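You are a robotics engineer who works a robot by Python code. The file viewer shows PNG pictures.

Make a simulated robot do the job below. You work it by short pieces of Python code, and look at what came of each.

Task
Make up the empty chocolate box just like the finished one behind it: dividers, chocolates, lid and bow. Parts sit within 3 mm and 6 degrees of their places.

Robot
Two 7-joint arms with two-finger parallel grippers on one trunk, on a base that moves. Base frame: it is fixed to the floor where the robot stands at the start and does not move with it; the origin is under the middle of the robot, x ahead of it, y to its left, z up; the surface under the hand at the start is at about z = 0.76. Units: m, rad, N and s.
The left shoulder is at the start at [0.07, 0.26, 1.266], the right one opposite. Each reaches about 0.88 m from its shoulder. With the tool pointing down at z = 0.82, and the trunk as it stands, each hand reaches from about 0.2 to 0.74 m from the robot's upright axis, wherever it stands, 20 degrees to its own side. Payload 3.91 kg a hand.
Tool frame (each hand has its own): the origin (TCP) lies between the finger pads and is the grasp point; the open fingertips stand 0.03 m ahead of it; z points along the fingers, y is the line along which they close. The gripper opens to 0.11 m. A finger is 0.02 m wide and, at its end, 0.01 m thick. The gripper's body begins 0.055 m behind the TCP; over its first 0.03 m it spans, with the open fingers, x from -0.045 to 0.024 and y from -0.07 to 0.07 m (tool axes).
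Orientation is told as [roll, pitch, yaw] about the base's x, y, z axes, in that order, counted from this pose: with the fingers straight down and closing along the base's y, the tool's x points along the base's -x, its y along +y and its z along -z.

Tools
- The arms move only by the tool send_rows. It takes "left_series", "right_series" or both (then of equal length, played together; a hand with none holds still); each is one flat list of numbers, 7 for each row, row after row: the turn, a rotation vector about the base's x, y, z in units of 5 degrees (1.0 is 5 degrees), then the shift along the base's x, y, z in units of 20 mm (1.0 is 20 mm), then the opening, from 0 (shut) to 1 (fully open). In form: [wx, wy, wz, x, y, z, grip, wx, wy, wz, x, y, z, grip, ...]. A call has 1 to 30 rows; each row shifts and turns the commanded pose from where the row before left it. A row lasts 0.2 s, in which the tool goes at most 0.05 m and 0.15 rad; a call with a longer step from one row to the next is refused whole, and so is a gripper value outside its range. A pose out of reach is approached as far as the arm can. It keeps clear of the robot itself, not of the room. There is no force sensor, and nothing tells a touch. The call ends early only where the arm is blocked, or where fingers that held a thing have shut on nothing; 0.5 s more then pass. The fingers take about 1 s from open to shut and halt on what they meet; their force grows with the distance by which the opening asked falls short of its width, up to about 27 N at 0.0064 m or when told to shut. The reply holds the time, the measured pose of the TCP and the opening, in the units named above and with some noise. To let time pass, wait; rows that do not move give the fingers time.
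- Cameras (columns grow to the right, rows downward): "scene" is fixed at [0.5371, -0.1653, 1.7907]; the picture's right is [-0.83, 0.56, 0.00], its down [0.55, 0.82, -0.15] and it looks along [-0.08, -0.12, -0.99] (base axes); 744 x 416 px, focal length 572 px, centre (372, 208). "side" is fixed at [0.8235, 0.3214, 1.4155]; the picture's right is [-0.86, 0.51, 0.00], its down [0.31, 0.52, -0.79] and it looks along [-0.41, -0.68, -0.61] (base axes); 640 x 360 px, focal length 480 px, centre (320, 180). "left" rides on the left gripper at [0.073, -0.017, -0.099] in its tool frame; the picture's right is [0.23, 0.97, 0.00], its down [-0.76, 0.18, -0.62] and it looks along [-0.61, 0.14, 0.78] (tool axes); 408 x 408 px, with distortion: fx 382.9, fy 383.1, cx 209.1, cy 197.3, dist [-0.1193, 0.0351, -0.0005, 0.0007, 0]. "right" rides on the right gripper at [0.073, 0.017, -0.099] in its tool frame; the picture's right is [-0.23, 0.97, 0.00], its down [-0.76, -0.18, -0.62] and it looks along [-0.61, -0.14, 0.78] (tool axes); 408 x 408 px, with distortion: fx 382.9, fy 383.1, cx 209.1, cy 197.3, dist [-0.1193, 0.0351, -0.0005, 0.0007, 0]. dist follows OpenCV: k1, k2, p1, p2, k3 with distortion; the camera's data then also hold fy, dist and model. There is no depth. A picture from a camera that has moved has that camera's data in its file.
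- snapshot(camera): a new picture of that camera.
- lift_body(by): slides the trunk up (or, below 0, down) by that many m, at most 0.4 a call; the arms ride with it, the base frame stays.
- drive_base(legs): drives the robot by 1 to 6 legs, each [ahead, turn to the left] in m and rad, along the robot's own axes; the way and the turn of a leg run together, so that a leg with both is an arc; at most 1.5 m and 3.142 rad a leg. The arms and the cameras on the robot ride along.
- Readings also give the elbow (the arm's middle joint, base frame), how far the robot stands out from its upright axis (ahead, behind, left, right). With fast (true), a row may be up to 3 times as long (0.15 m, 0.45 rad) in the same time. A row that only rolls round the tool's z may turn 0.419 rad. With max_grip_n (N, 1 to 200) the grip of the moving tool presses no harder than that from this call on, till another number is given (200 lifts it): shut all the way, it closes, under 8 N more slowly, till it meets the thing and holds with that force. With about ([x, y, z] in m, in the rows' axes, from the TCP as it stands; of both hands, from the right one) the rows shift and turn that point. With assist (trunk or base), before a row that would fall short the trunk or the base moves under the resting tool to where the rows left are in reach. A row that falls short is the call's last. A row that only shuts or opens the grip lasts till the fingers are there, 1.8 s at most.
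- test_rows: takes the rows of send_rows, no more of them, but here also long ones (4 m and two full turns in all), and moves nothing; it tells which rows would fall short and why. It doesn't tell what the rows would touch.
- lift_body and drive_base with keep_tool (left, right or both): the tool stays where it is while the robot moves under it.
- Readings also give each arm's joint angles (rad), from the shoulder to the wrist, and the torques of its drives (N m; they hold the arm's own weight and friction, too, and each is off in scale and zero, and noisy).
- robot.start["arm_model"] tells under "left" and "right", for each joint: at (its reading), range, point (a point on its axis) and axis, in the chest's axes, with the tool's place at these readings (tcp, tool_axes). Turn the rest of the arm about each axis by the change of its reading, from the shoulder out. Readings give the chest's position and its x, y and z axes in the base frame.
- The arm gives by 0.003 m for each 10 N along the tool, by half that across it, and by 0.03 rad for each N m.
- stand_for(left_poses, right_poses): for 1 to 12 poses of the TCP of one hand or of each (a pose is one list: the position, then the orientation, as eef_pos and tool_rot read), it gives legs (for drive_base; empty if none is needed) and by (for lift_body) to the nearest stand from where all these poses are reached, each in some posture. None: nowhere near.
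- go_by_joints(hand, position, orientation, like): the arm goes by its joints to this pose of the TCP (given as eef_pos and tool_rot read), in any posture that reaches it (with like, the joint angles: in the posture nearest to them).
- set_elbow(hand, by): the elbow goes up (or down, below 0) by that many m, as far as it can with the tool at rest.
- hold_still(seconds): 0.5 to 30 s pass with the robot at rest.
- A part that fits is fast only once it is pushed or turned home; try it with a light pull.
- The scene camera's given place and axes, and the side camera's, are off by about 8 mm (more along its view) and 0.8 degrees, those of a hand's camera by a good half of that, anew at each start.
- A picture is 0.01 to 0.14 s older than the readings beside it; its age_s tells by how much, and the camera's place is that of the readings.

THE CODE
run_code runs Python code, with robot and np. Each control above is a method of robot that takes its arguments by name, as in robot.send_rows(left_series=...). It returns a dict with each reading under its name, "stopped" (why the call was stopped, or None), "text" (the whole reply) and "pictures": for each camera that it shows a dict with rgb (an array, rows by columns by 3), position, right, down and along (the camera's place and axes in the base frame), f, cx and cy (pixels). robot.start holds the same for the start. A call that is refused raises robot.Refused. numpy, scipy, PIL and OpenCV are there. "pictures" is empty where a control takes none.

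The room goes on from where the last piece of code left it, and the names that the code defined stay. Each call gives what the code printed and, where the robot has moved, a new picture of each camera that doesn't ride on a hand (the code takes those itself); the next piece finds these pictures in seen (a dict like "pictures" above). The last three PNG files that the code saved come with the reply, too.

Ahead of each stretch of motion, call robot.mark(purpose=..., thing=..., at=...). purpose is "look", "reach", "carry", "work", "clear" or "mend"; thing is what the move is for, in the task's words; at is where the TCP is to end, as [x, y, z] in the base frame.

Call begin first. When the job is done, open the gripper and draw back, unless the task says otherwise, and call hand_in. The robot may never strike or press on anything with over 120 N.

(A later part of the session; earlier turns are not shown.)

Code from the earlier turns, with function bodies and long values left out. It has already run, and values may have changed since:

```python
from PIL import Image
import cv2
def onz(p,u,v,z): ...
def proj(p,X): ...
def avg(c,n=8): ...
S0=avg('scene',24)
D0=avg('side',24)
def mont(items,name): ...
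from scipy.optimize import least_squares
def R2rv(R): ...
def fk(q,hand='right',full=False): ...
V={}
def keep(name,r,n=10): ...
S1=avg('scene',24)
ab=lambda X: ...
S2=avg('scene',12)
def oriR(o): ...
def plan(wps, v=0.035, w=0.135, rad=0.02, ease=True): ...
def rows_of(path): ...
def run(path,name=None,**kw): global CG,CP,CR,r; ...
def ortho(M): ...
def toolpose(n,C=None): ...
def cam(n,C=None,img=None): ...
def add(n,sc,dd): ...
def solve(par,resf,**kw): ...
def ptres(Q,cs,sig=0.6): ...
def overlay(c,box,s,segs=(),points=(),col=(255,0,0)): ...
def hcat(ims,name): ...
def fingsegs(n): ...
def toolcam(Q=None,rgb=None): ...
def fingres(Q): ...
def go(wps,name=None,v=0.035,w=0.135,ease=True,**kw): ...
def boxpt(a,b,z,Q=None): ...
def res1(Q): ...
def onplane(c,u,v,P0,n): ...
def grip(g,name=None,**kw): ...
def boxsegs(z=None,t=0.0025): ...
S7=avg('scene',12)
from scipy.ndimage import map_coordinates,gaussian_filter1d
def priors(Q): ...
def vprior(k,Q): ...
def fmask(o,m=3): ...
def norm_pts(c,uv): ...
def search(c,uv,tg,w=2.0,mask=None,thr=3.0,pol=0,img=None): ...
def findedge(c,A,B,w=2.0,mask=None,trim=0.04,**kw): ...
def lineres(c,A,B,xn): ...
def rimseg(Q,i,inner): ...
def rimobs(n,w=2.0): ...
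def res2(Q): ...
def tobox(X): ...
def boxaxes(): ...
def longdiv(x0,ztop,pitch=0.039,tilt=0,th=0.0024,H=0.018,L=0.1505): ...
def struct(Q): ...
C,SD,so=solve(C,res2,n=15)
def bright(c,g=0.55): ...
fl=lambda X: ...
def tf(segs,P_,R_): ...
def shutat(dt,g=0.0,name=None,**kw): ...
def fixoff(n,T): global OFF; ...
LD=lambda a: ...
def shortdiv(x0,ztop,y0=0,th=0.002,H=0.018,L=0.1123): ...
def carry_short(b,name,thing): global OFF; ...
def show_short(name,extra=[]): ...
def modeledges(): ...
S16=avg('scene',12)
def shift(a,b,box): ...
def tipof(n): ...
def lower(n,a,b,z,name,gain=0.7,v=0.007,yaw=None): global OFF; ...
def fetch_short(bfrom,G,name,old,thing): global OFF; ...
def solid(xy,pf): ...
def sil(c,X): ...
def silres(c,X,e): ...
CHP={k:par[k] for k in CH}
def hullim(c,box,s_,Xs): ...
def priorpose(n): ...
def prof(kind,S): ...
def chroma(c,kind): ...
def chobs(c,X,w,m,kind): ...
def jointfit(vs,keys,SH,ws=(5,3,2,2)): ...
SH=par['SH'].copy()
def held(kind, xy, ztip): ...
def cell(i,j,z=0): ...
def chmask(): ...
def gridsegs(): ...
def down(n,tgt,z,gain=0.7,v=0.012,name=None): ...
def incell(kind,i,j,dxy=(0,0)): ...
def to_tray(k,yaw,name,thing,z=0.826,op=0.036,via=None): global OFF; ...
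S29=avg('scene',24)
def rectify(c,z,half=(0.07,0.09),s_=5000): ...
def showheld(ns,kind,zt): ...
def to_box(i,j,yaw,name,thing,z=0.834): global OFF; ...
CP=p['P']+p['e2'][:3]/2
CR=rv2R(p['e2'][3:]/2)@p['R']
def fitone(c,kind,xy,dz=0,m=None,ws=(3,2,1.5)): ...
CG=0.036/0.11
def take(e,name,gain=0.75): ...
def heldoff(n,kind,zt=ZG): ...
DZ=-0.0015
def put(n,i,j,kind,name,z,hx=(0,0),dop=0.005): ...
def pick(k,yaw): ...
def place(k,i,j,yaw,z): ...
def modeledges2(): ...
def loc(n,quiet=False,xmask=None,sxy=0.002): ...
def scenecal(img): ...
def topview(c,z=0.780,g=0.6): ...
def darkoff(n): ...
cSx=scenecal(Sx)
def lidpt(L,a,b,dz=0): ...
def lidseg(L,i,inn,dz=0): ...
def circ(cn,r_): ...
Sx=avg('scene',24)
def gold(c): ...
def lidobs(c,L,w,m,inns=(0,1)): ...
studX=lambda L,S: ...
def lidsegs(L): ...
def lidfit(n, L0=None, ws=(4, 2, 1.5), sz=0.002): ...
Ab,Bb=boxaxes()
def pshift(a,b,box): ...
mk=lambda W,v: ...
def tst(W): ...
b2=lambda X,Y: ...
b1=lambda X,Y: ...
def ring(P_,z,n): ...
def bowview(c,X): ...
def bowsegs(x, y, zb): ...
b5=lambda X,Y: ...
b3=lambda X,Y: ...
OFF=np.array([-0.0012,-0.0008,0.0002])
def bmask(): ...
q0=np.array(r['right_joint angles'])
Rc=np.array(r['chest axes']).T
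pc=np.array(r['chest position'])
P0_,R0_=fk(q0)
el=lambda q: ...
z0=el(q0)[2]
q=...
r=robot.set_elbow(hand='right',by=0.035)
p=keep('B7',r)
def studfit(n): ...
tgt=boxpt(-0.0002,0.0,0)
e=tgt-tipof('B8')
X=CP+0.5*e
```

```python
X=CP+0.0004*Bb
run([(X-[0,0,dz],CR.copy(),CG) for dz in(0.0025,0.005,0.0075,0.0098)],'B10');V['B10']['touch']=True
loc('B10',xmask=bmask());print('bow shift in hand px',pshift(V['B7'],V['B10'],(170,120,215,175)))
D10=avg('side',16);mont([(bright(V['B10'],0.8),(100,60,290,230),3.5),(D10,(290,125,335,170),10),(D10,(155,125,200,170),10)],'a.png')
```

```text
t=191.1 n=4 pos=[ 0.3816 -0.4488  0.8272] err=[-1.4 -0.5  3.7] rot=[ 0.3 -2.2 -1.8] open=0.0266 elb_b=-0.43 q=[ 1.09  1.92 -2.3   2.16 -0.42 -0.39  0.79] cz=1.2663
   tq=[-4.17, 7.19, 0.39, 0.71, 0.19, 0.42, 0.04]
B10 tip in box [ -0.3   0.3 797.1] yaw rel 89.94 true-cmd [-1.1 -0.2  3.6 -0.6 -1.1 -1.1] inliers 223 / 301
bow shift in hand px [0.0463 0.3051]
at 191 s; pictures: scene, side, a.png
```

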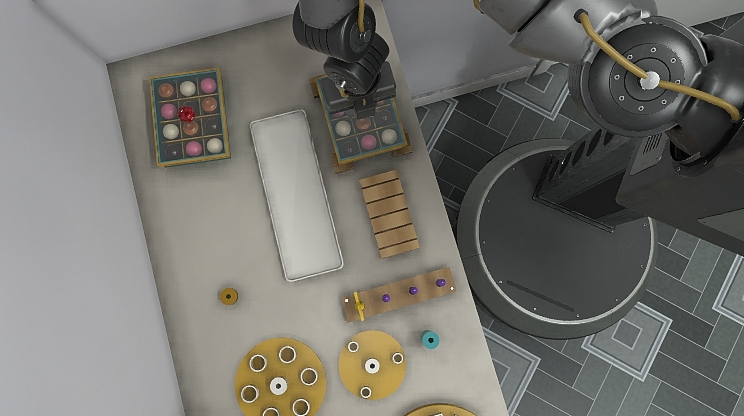

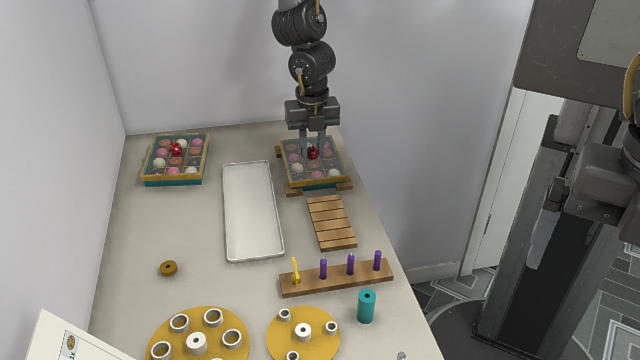

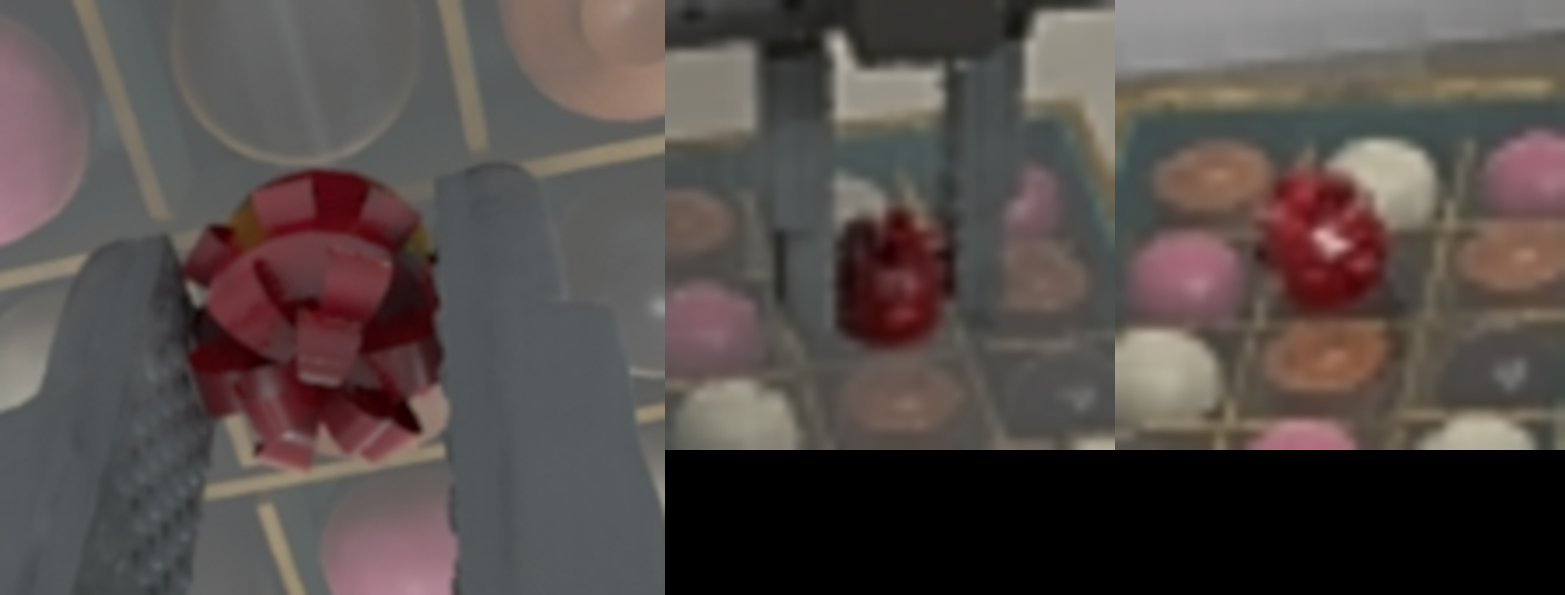

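```python
ZB=CP[2]+0.0036
run([(np.r_[CP[:2],ZB+dz],CR.copy(),CG) for dz in(-0.005,-0.0065)],'B11');V['B11']['touch']=True;loc('B11',xmask=bmask())
print('bow shift in hand px',pshift(V['B10'],V['B11'],(170,120,215,175)))
run([(np.r_[CP[:2],ZB+dz],CR.copy(),CG) for dz in(-0.002,0.0005,0.0022)],'B12');V['B12']['touch']=True;loc('B12',xmask=bmask())
print('bow',pshift(V['B11'],V['B12'],(170,120,215,175)),'contents',pshift(V['B11'],V['B12'],(265,70,335,230)))
def lidedge(n):
    g=gold(V[n]);o=[]
    for v_,u0,u1 in[(120,5,60),(150,20,75),(100,335,375)]:
        x=np.clip(g[v_-2:v_+3,u0:u1].mean(0)-25,0,None);o.append(u0+(x*np.arange(len(x))).sum()/x.sum())
    return np.round(o,2)
print('lid frame columns',lidedge('B11'),lidedge('B12'))
```

```text
t=192.0 n=2 pos=[ 0.3815 -0.4487  0.827 ] err=[-1.5 -0.4  6.4] rot=[-0.7 -5.1 -2.8] open=0.0266 elb_b=-0.42 q=[ 1.06  1.91 -2.3   2.16 -0.38 -0.39  0.79] cz=1.2658
   tq=[-4.48, 7.95, -0.62, 0.34, -0.29, 0.44, 0.04]
B11 tip in box [ -0.3   0.3 797. ] yaw rel 89.93 true-cmd [-1.2 -0.2  6.4 -0.9 -4.6 -1.2] inliers 227 / 301
bow shift in hand px [-0.1982  0.1699]
t=193.0 n=3 pos=[ 0.3801 -0.4482  0.8309] err=[-2.9  0.1  1.6] rot=[ 0.   0.  -1.8] open=0.0266 elb_b=-0.43 q=[ 1.06  1.92 -2.28  2.17 -0.4  -0.39  0.8 ] cz=1.2655
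   tq=[-4.42, 10.8, 1.31, 1.1, -0.08, 0.18, 0.06]
B12 tip in box [ -0.7   0.  800.1] yaw rel 89.93 true-cmd [-1.6 -0.3  0.8 -0.7 -0.2 -1.2] inliers 242 / 284
bow [ 0.1224 -0.0454] contents [-1.5429 -2.9762]
lid frame columns [ 23.72  40.42 355.06] [ 24.04  40.66 354.94]
at 193 s; pictures: scene, side
```

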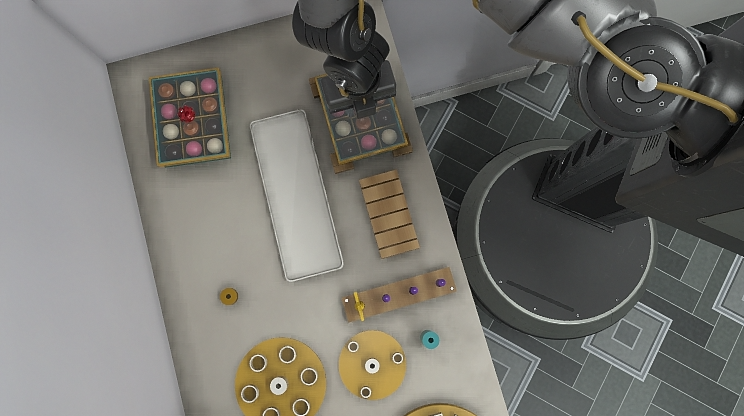

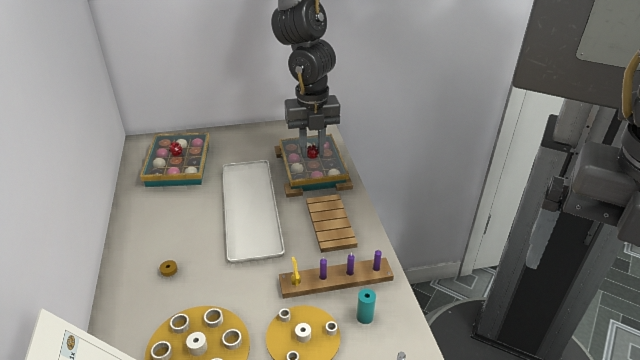

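```python
def rimprofile(img,i):
    c=cam('S',img=img);ha,hb=C['BOX'][3:];t=np.linspace(-0.008,0.008,81);o=[]
    for u in np.linspace(0,1,60):
        if i==0:X=[boxpt(ha-0.0015+x,0.005+0.028*u,0.791) for x in t]
        elif i==1:X=[boxpt(-ha+0.0015+x,0.005+0.028*u,0.791) for x in t]
        else:X=[boxpt(-0.05+0.1*u,hb-0.0035+x,0.791) for x in t]
        uv=proj(c,np.array(X))-0.5;im=img['rgb'].astype(float);o.append(map_coordinates(im[...,1]-im[...,0],[uv[:,1],uv[:,0]],order=3))
    return t,np.mean(o,0)
for i in range(3):
    out=[]
    for img in(S1,S2,S7,S16,S29,Sx):
        t,pr=rimprofile(img,i);j=pr.argmax();w=np.clip(pr-0.75*pr[j],0,None)*(np.abs(t-t[j])<0.003);out.append((w*t).sum()/w.sum()*1000)
    print(i,np.round(out,2))
# jig corner block seen by the hand camera, in box coordinates
for n,u,v in[('v7',1157/3,628/3),('v13',713/2.2,508/2.2),('v15',945/3,748/3),('v5',1057/3,604/3),('B6',882/2.5,524/2.5)]:print(n,tobox(onz(cam(n),u,v,0.772)))
cr=[]
for n in['v7','v13','L5','B6']:
    uv=proj(cam(n),boxpt(-0.066,0.075,0.775))[0];u,v=int(uv[0]),int(uv[1]);cr.append(overlay(bright(cam(n),0.6),(u-28,v-50,u+28,v+35),6))
hcat(cr,'a.png')
```

```text
0 [-1.23 -1.09 -1.03 -1.69 -0.93 -0.61]
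1 [ 1.24  1.28  1.27  0.02 -0.41 -0.67]
2 [0.32 0.27 0.3  0.31 0.46 0.75]
v7 [-72.9  90.8 772. ]
v13 [-71.6  91.6 772. ]
v15 [-70.8  92.2 772. ]
v5 [-72.7  91.7 772. ]
B6 [-71.6  90.7 772. ]
at 193 s; pictures: a.png
```

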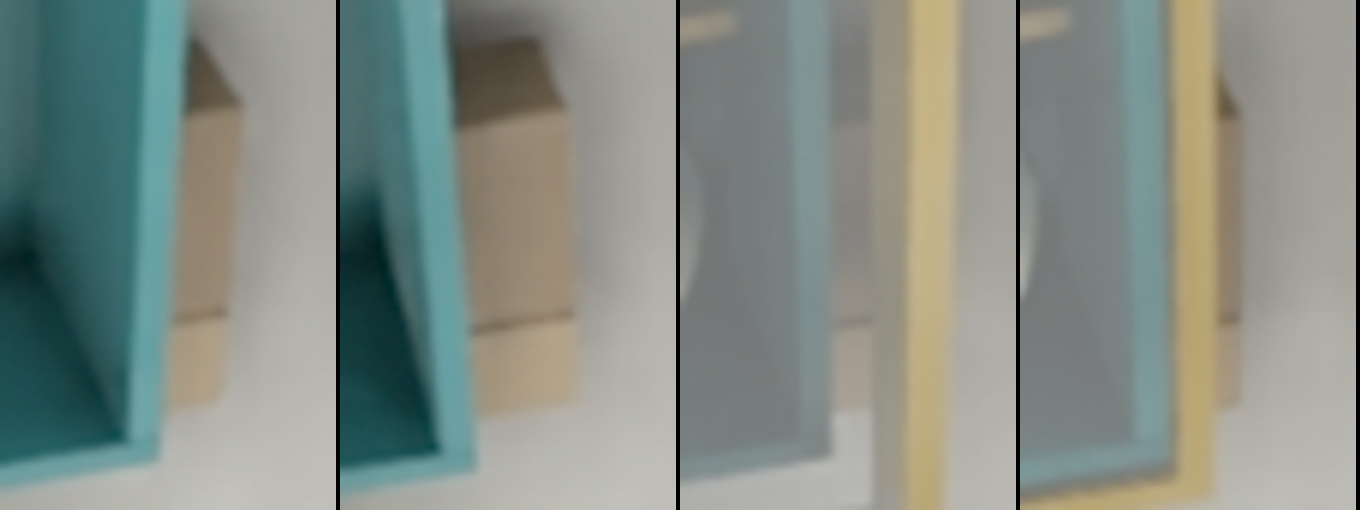

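```python
robot.mark(purpose='work',thing='lid and bow',at=fl(boxpt(0,0,0.827)))
X=CP+0.0003*Ab
run([(np.r_[X[:2],ZB+dz],CR.copy(),CG) for dz in(-0.001,-0.004,-0.007,-0.0082)],'B13');V['B13']['touch']=True;loc('B13',xmask=bmask())
print('bow',pshift(V['B11'],V['B13'],(170,120,215,175)),'contents',pshift(V['B11'],V['B13'],(265,70,335,230)),lidedge('B13'))
robot.mark(purpose='clear',thing='bow',at=[0.53,-0.36,0.95])
Pz=np.r_[X[:2],ZB-0.0008]
run([(np.r_[X[:2],ZB-0.004],CR.copy(),CG),(Pz,CR.copy(),CG),(Pz,CR.copy(),0.046/0.11)],'B14');V['B14']['touch']=True;loc('B14',xmask=bmask())
mont([(bright(V['B14'],0.8),(0,0,408,300),2.5)],'a.png')
```

```text
t=194.2 n=4 pos=[ 0.3802 -0.4481  0.8245] err=[-3.1  0.2  5.6] rot=[-1.6 -4.7 -2.8] open=0.0269 elb_b=-0.42 q=[ 1.    1.88 -2.28  2.15 -0.34 -0.39  0.8 ] cz=1.2669
   tq=[-2.5, 7.89, -0.44, 0.48, -0.17, 0.57, 0.08]
B13 tip in box [ -0.6   0.2 795.2] yaw rel 89.92 true-cmd [-1.8 -0.1  6.3 -2.  -4.4 -1.4] inliers 224 / 278
bow [-0.0527  2.3789] contents [1.1995 2.2042] [ 20.68  37.43 356.48]
t=195.3 n=3 pos=[ 0.3811 -0.4485  0.8271] err=[-2.2 -0.2  0.8] rot=[-1.  -2.8  0.2] open=0.0457 elb_b=-0.42 q=[ 0.99  1.89 -2.26  2.16 -0.35 -0.39  0.8 ] cz=1.2667
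   tq=[-2.9, 10.99, 0.8, 0.82, 0.06, 0.19, 0.01]
B14 tip in box [ -0.2  -0.  796.9] yaw rel 90.07 true-cmd [-1.4 -0.4  0.6 -1.3 -1.7  1.2] inliers 249 / 336
at 195 s; pictures: scene, side, a.png
```

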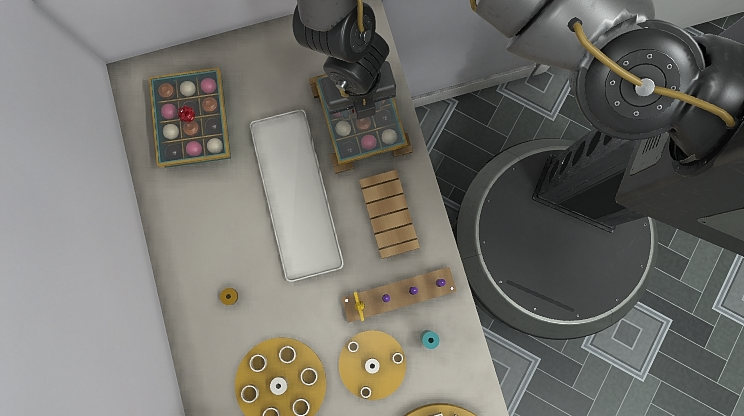

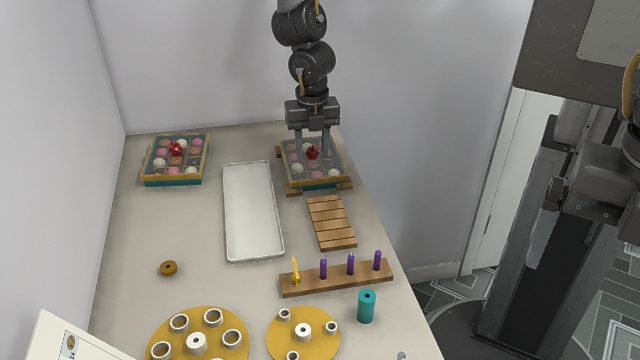

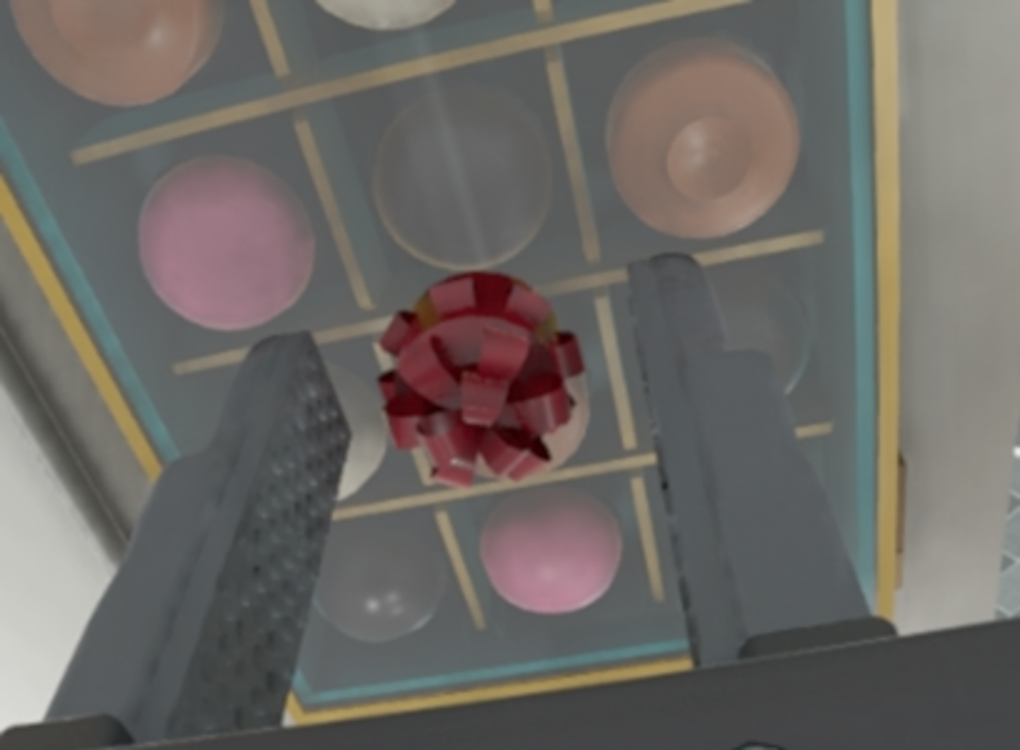

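```python
print('vs pressed: bow',pshift(V['B11'],V['B14'],(170,120,215,175)),'contents',pshift(V['B11'],V['B14'],(20,40,140,130)),lidedge('B11'),lidedge('B14'))
H0=CP+OFF;robot.mark(purpose='clear',thing='chocolate box',at=[0.54,-0.41,0.93])
path=mk([(H0+[0,0,0.04],None,0.06),(H0+[0.02,0.006,0.065],None,0.085),([0.54,-0.41,0.93],None,0.11)],0.032)
t=robot.test_rows(right_series=rows_of(path))['text'];print(t);assert 'every' in t
run(path,'END')
SE=avg('scene',24);DE=avg('side',24);cE=scenecal(SE)
PAT=[['car','white','pink'],['pink','dark','car'],['white','car','dark'],['dark','pink','white']]
for i in range(4):
    print([ (PAT[i][k],tuple(float(v) for v in np.round((tobox(np.r_[fitone(cE,PAT[i][k],cell(i,j)[:2],DZ,ws=(2,1.5))[0],0])-tobox(cell(i,j)))[:2],1))) if PAT[i][k]!='dark' else 'dark' for k,j in enumerate((1,0,-1))])
ours=topview(cE,g=0.8);keepB=C['BOX'].copy();C['BOX']=np.r_[0.6401,-0.6152,np.radians(-26.2),keepB[3:]];ref=rectify(bright(cam('S',img=SE),0.8),0.781);C['BOX']=keepB
hcat([ref,ours],'a.png')
mont([(D0,(120,115,440,360),2.2),(DE,(120,115,440,360),2.2)],'b.png')
```

```text
vs pressed: bow [0.3998 0.4228] contents [0.3885 0.8765] [ 23.72  40.42 355.06] [ 23.17  39.86 354.94]
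every row is in reach
t=197.4 n=8 pos=[ 0.5397 -0.41    0.9303] err=[-1.5 -0.8  0.5] rot=[-2.5  1.9 -4.8] open=0.1101 elb_b=-0.39 q=[ 0.92  1.83 -1.42  2.08 -1.08 -0.09  1.12] cz=1.2662
   tq=[4.59, 13.6, 4.28, -0.34, 0.08, 0.03, 0.13]
[('car', (0.0, -0.6)), ('white', (-0.5, -0.3)), ('pink', (-3.3, 0.2))]
[('pink', (-0.2, 0.6)), 'dark', ('car', (-0.3, 0.2))]
[('white', (-0.7, 0.3)), ('car', (-0.3, -1.1)), 'dark']
['dark', ('pink', (0.2, 0.0)), ('white', (0.2, -0.4))]
at 197 s; pictures: scene, side, a.png, b.png
```

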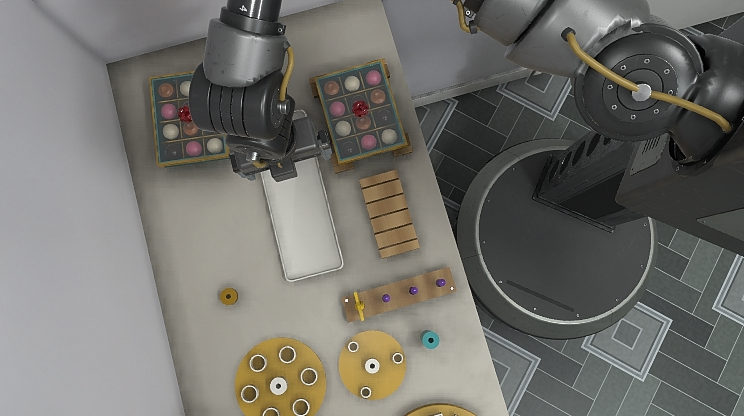

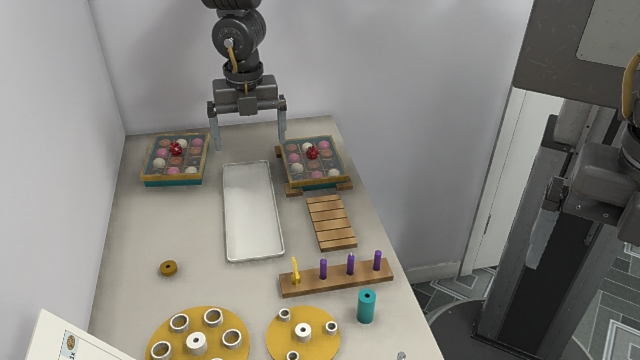

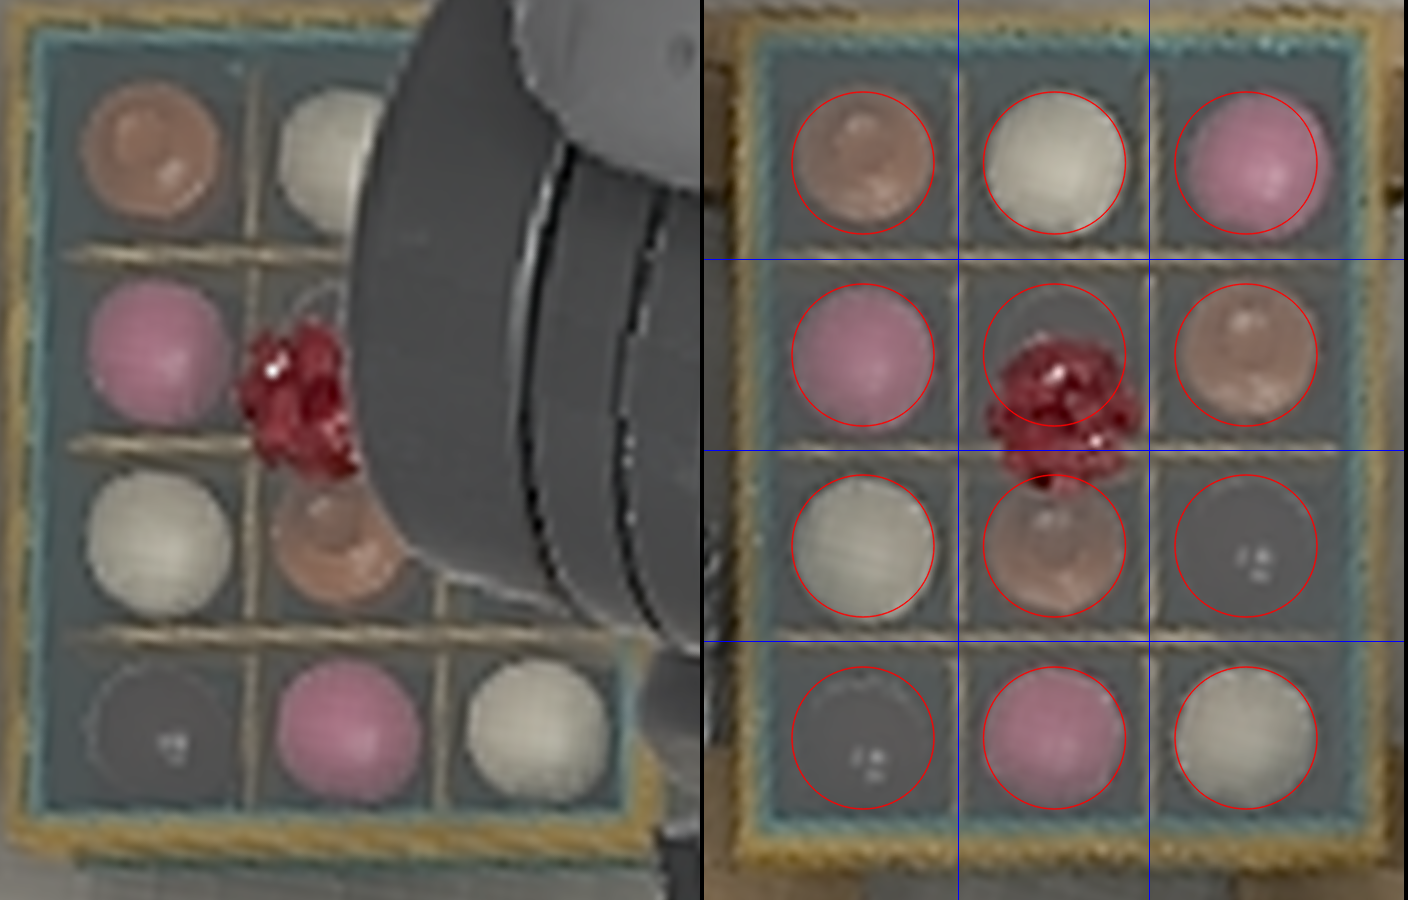

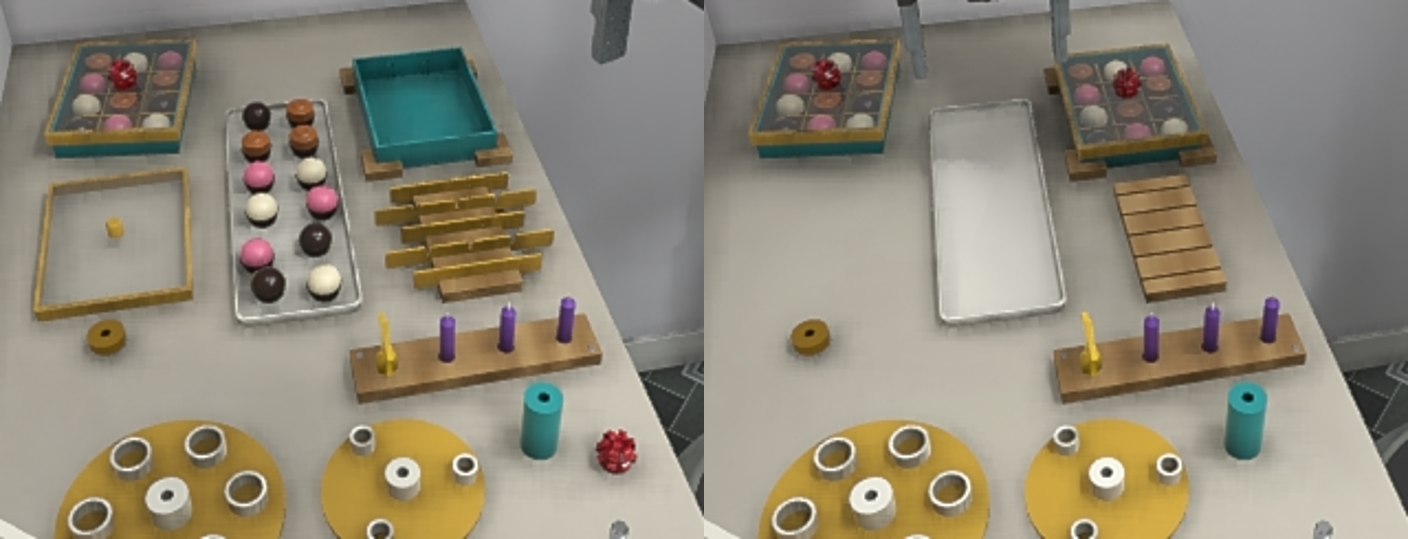

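```python
def centroid(c,i,j,kind,z=0.781):
    Ab,Bb=boxaxes();g=np.arange(-0.021,0.0211,0.0002);ctr=cell(i,j,z)
    X=ctr+g[None,:,None]*Ab+g[:,None,None]*Bb;uv=(proj(c,X.reshape(-1,3))-0.5).reshape(len(g),len(g),2).astype(np.float32)
    im=cv2.remap(c['rgb'].astype(np.float32),uv[...,0],uv[...,1],cv2.INTER_CUBIC);out=[]
    for ch in(im[...,0]-im[...,1],im[...,0]):
        cx=cy=0;an=np.linspace(0,2*np.pi,72,endpoint=False);rs=np.arange(0.011,0.0166,0.0001)
        for it in range(5):
            pr=map_coordinates(ch,[(cy+rs[None]*np.sin(an)[:,None]+0.021)/0.0002,(cx+rs[None]*np.cos(an)[:,None]+0.021)/0.0002],order=1)
            rr_=rs[gaussian_filter1d(pr,4,axis=1,order=1).argmin(1)];P_=np.c_[cx+rr_*np.cos(an),cy+rr_*np.sin(an)]
            so=least_squares(lambda x:(np.linalg.norm(P_-x[:2],axis=1)-x[2])*2000,[cx,cy,0.014],loss='cauchy');cx,cy=so.x[:2]
        out.append(np.round(so.x*1000,2))
    return out
for ij in[(0,-1),(1,1),(3,0)]:print(ij,centroid(cE,*ij,'pink'))
def divpos(c,kind,x,lo,hi):
    t=np.linspace(-0.003,0.003,61);o=[]
    for u in np.linspace(lo,hi,80):
        uv=proj(c,np.array([boxpt(x+k,u,0.781) if kind=='L' else boxpt(u,x+k,0.781) for k in t]))-0.5;im=c['rgb'].astype(float)
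        o.append(map_coordinates(im[...,1],[uv[:,1],uv[:,0]],order=1))
    pr=np.mean(o,0);w=np.clip(pr-(0.5*pr.max()+0.5*max(pr[:15].min(),pr[-15:].min())),0,None);return round((x+(w*t).sum()/w.sum())*1000,2)
print('ours dividers',[divpos(cE,'L',x,-0.072,-0.042) for x in(0.0191,-0.0191)],[divpos(cE,'L',x,0.042,0.066) for x in(0.0191,-0.0191)],[divpos(cE,'S',x,-0.054,-0.023) for x in(-0.0382,0,0.0382)])
keepB=C['BOX'].copy();C['BOX']=np.r_[0.6401,-0.6152,np.radians(-26.2),keepB[3:]];cR=cam('S',img=S0)
for ij in[(0,-1),(1,1),(3,0)]:print('ref',ij,centroid(cR,*ij,'pink'))
print('ref dividers',[divpos(cR,'L',x,-0.072,-0.042) for x in(0.0191,-0.0191)],[divpos(cR,'L',x,0.042,0.066) for x in(0.0191,-0.0191)],[divpos(cR,'S',x,-0.050,-0.023) for x in(-0.0382,0,0.0382)])
C['BOX']=keepB
# hand pictures, with the radius left free
def fitfree(n,i,j,dr=None):
    c=cam(n);m=fmask(V[n]['open'],1);x=np.r_[cell(i,j)[:2],0.0004 if dr is None else dr]
    so_=lambda x:solid(x[:2],[(r_+x[2],z+DZ) for r_,z in prof('pink',SH)])
    for w in(7,4,2):
        e=chobs(c,so_(x),w,m,'pink');x=least_squares(lambda x:np.r_[silres(c,so_(x),e),0 if dr is None else (x[2]-dr)*1e6],x,x_scale=0.001,loss='cauchy' if dr is None else 'soft_l1',f_scale=0.7).x
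    print(n,(tobox(np.r_[x[:2],0])-tobox(cell(i,j)))[:2],round(x[2]*1000,2))
fitfree('pink2_p',3,0);fitfree('pink1_p',1,1);fitfree('pink3_p',0,-1);fitfree('pink3_p',0,-1,0.0003)
c=cam('pink3_p');print('dividers in that picture',divpos(c,'L',-0.0191,-0.06,-0.044),divpos(c,'L',0.0191,-0.06,-0.044))
mont([(bright(c,0.55),(150,80,250,175),9)],'a.png')
```

```text
(0, -1) [array([-3.  ,  0.77, 13.56]), array([-2.58,  1.02, 14.35])]
(1, 1) [array([-0.32,  1.13, 13.31]), array([ 0.14,  1.46, 14.34])]
(3, 0) [array([ 0.35,  0.77, 13.7 ]), array([ 0.37,  0.3 , 14.12])]
ours dividers [np.float64(19.03), np.float64(-19.23)] [np.float64(19.13), np.float64(-19.16)] [np.float64(-38.13), np.float64(0.27), np.float64(37.94)]
ref (0, -1) [array([-0.06, -0.23, 13.71]), array([ 0.55, -0.43, 14.14])]
ref (1, 1) [array([ 0.55, -0.45, 13.33]), array([-0.14, -0.42, 14.35])]
ref (3, 0) [array([ 0.36, -0.86, 13.81]), array([ 0.4 , -1.21, 14.18])]
ref dividers [np.float64(19.7), np.float64(-18.43)] [np.float64(19.95), np.float64(-18.11)] [np.float64(-39.3), np.float64(-1.2), np.float64(36.84)]
pink2_p [ 0.  -0.2] -0.01
pink1_p [0.  0.6] 0.36
pink3_p [-2.2  0.5] 0.21
pink3_p [-2.3  0.4] 0.3
dividers in that picture -19.05 18.93
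at 197 s; pictures: a.png
```

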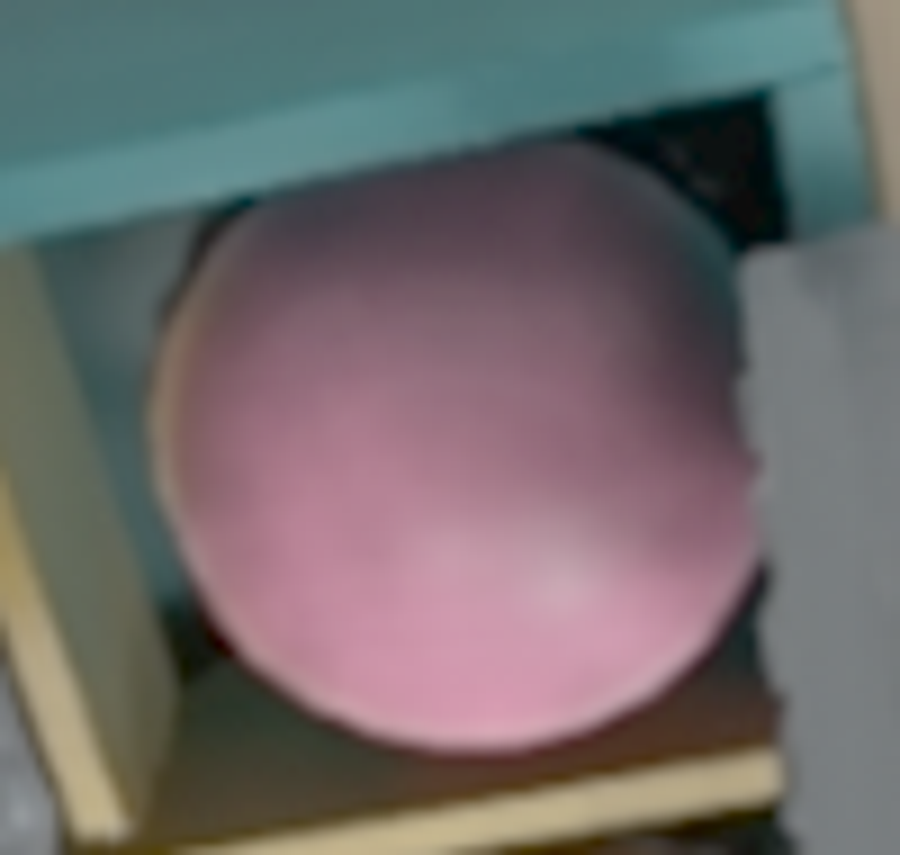

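```python
PT=np.array([(150,400),(163,490),(205,592),(280,680),(380,733),(480,752),(600,732),(700,662),(757,562),(735,255),(680,200),(600,148)])/9+[150,80]
c=cam('pink3_p')
for dz in(-0.003,-0.0015,0):
    so_=lambda x:solid(x[:2],[(r_+x[2],z+dz) for r_,z in prof('pink',SH)])
    so=least_squares(lambda x:silres(c,so_(x),PT),np.r_[cell(0,-1)[:2],0.0003],x_scale=0.001);print(dz,tobox(np.r_[so.x[:2],0]),round(so.x[2]*1000,2),np.round(so.fun,1))
def rectcell(c,i,j,z,g=0.55,h=0.024,s_=8000):
    Ab,Bb=boxaxes();t=np.arange(-h,h,1/s_);X=boxpt(0.038*j,0.038*(i-1.5),z)-t[None,:,None]*Ab+t[:,None,None]*Bb
    uv=(proj(c,X.reshape(-1,3))-0.5).reshape(len(t),len(t),2).astype(np.float32);im=cv2.remap(c['rgb'],uv[...,0],uv[...,1],cv2.INTER_CUBIC).astype(float)
    lo,hi=np.percentile(im,0.5),np.percentile(im,97);im=(255*np.clip((im-lo)/(hi-lo),0,1)**g).astype(np.uint8)
    k=int(h*s_*16);cv2.circle(im,(k,k),int(0.0142*s_*16),(255,0,0),1,cv2.LINE_AA,4)
    for o in(-0.019,0.019):
        q=int((h+o)*s_);cv2.line(im,(q,0),(q,400),(0,0,255),1);cv2.line(im,(0,q),(400,q),(0,0,255),1)
    return im
z=0.7765
Image.fromarray(np.vstack([np.hstack([rectcell(cam('pink3_p'),0,-1,z),rectcell(cam('dark3_p'),3,1,z),rectcell(cam('white3_p'),3,1,z),rectcell(cSx,3,1,z)]),np.hstack([rectcell(cam('dark2_p'),2,-1,z),rectcell(cam('white3_p'),2,-1,z),rectcell(cam('L5'),2,-1,z),rectcell(cSx,2,-1,z)])])).save('a.png')
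```

```text
-0.003 [-40.5 -56.1   0. ] 0.53 [ 1.1 -0.3 -0.8 -0.5 -0.2  0.3  0.9  0.4 -0.7 -0.  -0.3  0.2]
-0.0015 [-40.7 -56.9   0. ] 0.37 [ 1.1 -0.3 -0.8 -0.6 -0.2  0.3  0.9  0.4 -0.7 -0.  -0.3  0.2]
0 [-40.9 -57.7   0. ] 0.2 [ 1.1 -0.3 -0.8 -0.6 -0.2  0.3  0.9  0.4 -0.7 -0.  -0.3  0.1]
at 197 s; pictures: a.png
```

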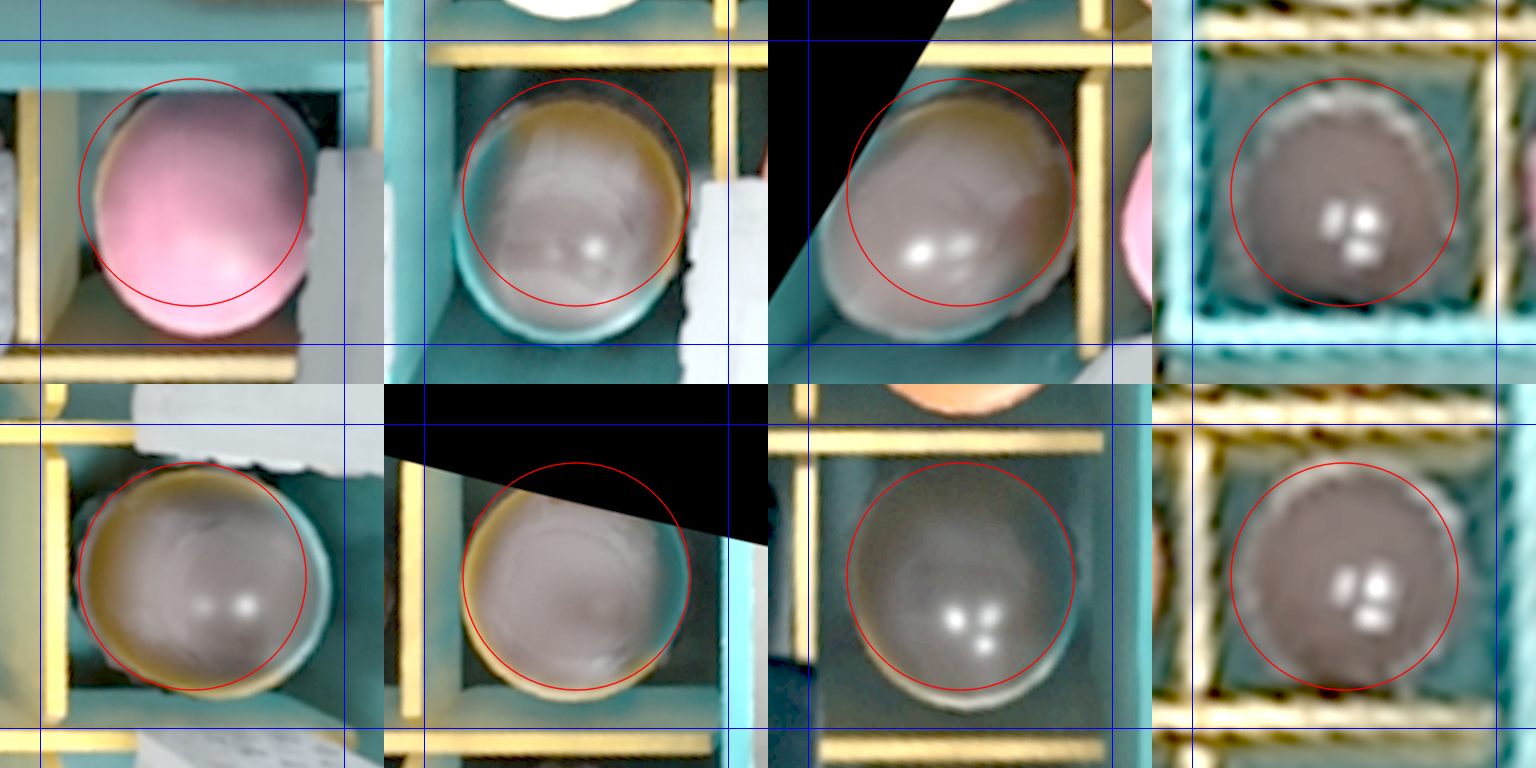

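```python
def anyedges(c,X,w,m):
    hull=cv2.convexHull(proj(c,X).astype(np.float32))[:,0].astype(float)
    seg=np.roll(hull,-1,0)-hull;ln=np.linalg.norm(seg,axis=1);cs=np.r_[0,np.cumsum(ln)];t=np.linspace(0,cs[-1],70,endpoint=False);i=np.searchsorted(cs,t,side='right')-1
    return search(c,hull[i]+seg[i]*((t-cs[i])/ln[i])[:,None],seg[i],w,m,thr=2.5)
def dome(xy,r_,zs,zt,dz=0): return solid(xy,[(r_,0.7774+dz)]+[(r_*np.cos(t),dz+zs+(zt-zs)*np.sin(t)) for t in np.linspace(0,1.5,12)])
res={};ims=[]
for n,xy in[('pink3_a',CHP['pink3']),('pink2_a',CHP['pink2']),('pink1_a',CHP['pink1'])]:
    c=cam(n);m=fmask(V[n]['open'],1);xy=fitone(c,'pink',xy,0,m,(6,3,2))[0];x=np.r_[xy,0.0141,0.779,0.792];x0=x.copy()
    for w in(2,1.5):
        e=anyedges(c,dome(x[:2],*x[2:]),w,m);e=e[e[:,1]>proj(c,np.r_[x[:2],0.7774])[0,1]+7]
        so=least_squares(lambda x:np.r_[silres(c,dome(x[:2],*x[2:]),e)*3,(x-x0)[3:]/0.001],x,x_scale=0.001,loss='cauchy');x=so.x
    res[n]=x;print(n,np.round((x[:2]-xy)*1000,2),np.round(x[2:]*1000,2),len(e),np.median(np.abs(so.fun))/3)
shp=np.mean([x[2:] for x in res.values()],0)
for n,i,j in[('pink3_p',0,-1),('pink2_p',3,0)]:
    c=cam(n);m=fmask(V[n]['open'],2);xy=fitone(c,'pink',cell(i,j)[:2],DZ,m,(7,4,2))[0]
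    for w in(2.5,1.5):
        e=anyedges(c,dome(xy,*shp,DZ),w,m);e=e[e[:,1]>proj(c,np.r_[xy,0.776])[0,1]+5]
        so=least_squares(lambda x:silres(c,dome(x,*shp,DZ),e)*3,xy,x_scale=0.001,loss='cauchy');xy=so.x
    dd=xy-C['BOX'][:2];print(n,round(dd@Ab[:2]*1000,2),round(dd@Bb[:2]*1000,2),len(e),np.median(np.abs(so.fun))/3)
    im=hullim(bright(c,0.6),(150,85,250,185),6,[dome(xy,*shp,DZ)])
    for u,v in e:cv2.circle(im,(int((u-150)*6),int((v-85)*6)),2,(0,0,255),-1)
    ims.append(im)
hcat(ims,'a.png')
# dividers relative to the box walls
for n in['L5','B6','white1_p','pink3_p']:
    c=cam(n);m=fmask(V[n]['open']);im=c['rgb'].astype(float);ch=[im[...,1]-im[...,0],im[...,0]];o=[]
    for A,B,ins,k in modeledges2():
        if abs((B-A)@Ab)>0.01:continue
        uv=findedge(c,A,B,2,m,pol=-np.sign(np.cross(B-A,ins)[2]),img=ch[k])
        if len(uv)>2:o.append(round(float(np.median([(onz(c,u,v,A[2])[:2]-C['BOX'][:2])@Ab[:2] for u,v in uv]))*1000,2))
    print(n,sorted(o))
```

```text
pink3_a [0.77 1.11] [ 13.4  779.55 791.31] 32 0.18954701208700694
pink2_a [0.9 0.8] [ 13.69 779.29 789.02] 31 0.18578308268229193
pink1_a [-0.14  0.04] [ 14.03 778.76 792.27] 32 0.3118639032206829
pink3_p -40.29 -55.7 27 0.09322901289527863
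pink2_p 0.52 57.31 22 0.1564497258633537
L5 [-59.86, -56.9, -19.94, -17.7, 18.07, 20.23, 56.85, 59.72]
B6 [-60.02, -56.77, -19.93, -17.66, 17.95, 20.1, 56.49, 59.98]
white1_p [-59.8, -56.78, 17.97, 20.38, 56.73, 59.48]
pink3_p [-20.1, -17.69, 17.76, 20.21, 56.61, 59.55]
at 197 s; pictures: a.png
```

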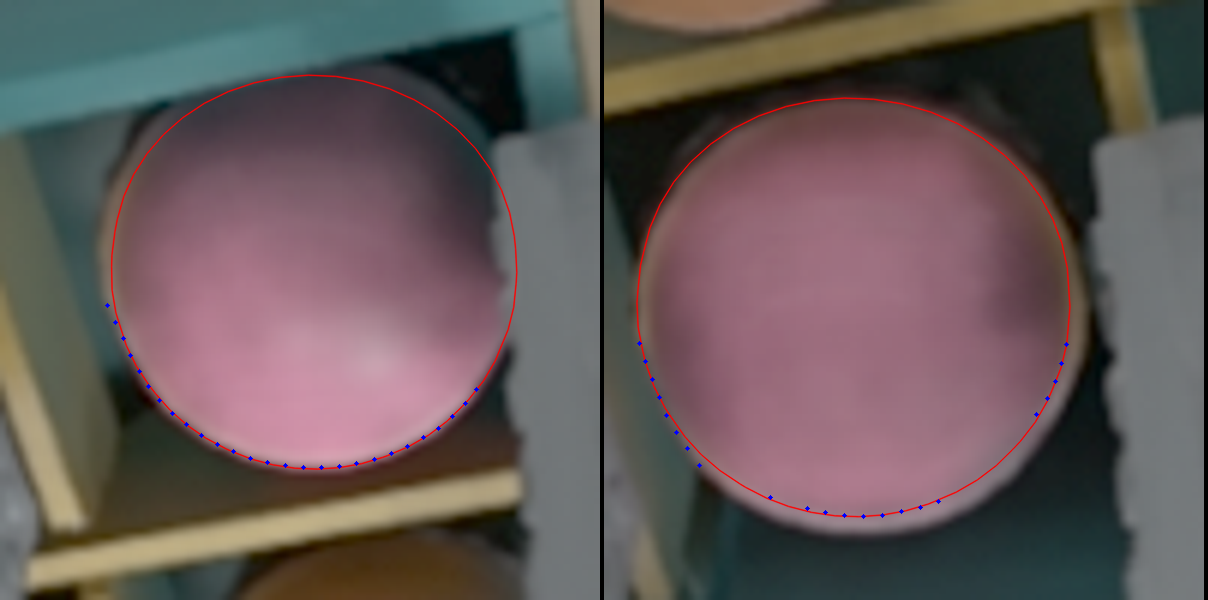

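```python
def outer(c,X,w,m):
    hull=cv2.convexHull(proj(c,X).astype(np.float32))[:,0].astype(float)
    seg=np.roll(hull,-1,0)-hull;ln=np.linalg.norm(seg,axis=1);cs=np.r_[0,np.cumsum(ln)];t=np.linspace(0,cs[-1],80,endpoint=False);i=np.searchsorted(cs,t,side='right')-1
    uv=hull[i]+seg[i]*((t-cs[i])/ln[i])[:,None];nm=np.c_[-seg[i][:,1],seg[i][:,0]];pol=1 if np.mean(np.sum(nm*(uv.mean(0)-uv),1))>0 else -1
    im=c['rgb'].astype(float);return search(c,uv,seg[i],w,m,thr=2,pol=pol,img=0.7*im[...,0]+0.3*im[...,1])
c=cam('pink2_p');m=fmask(V['pink2_p']['open'],0);x=np.r_[cell(3,0)[:2],0.0143,0.779,0.7925];x0=x.copy()
for w in(2.5,1.5):
    e=outer(c,dome(x[:2],*x[2:],DZ),w,m);e=e[e[:,1]>112]
    so=least_squares(lambda x:np.r_[silres(c,dome(x[:2],*x[2:],DZ),e)*3,(x-x0)[3:]/0.001],x,x_scale=0.001,loss='cauchy');x=so.x
shp=x[2:];print(tobox(np.r_[x[:2],0]),shp*1000,len(e),np.median(np.abs(so.fun))/3)
ims=[hullim(bright(c,0.6),(150,85,250,185),5,[dome(x[:2],*shp,DZ)])]
c=cam('pink3_p');m=fmask(V['pink3_p']['open'],1);xy=boxpt(-0.0406,-0.057,0)[:2]
for w in(2.5,1.5):
    e=outer(c,dome(xy,*shp,DZ),w,m);e=e[(e[:,1]>112)|((e[:,0]>216)&(e[:,1]>96))]
    so=least_squares(lambda x:silres(c,dome(x,*shp,DZ),e)*3,xy,x_scale=0.001,loss='cauchy');xy=so.x
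dd=xy-C['BOX'][:2];print(round(dd@Ab[:2]*1000,2),round(dd@Bb[:2]*1000,2),len(e),np.median(np.abs(so.fun))/3)
im=hullim(bright(c,0.6),(150,85,250,185),5,[dome(xy,*shp,DZ)])
for u,v in e:cv2.circle(im,(int((u-150)*5),int((v-85)*5)),2,(0,0,255),-1)
hcat(ims+[im],'a.png')
```

```text
[ 0.3 58.3  0. ] [ 14.2517 777.7447 791.9397] 60 0.16561355793008659
-40.38 -56.13 45 0.15307175082784852
at 197 s; pictures: a.png
```

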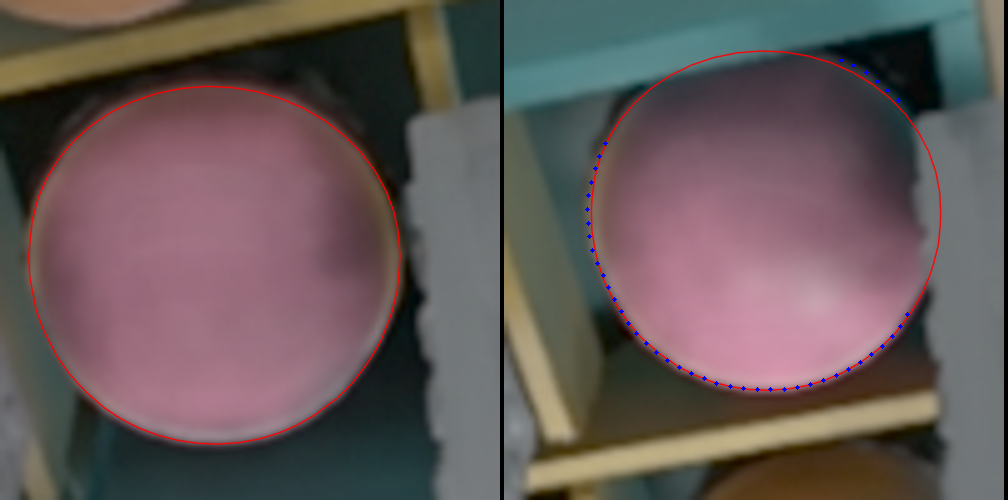

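Request:
hand_in()

```text
Handed in.
```

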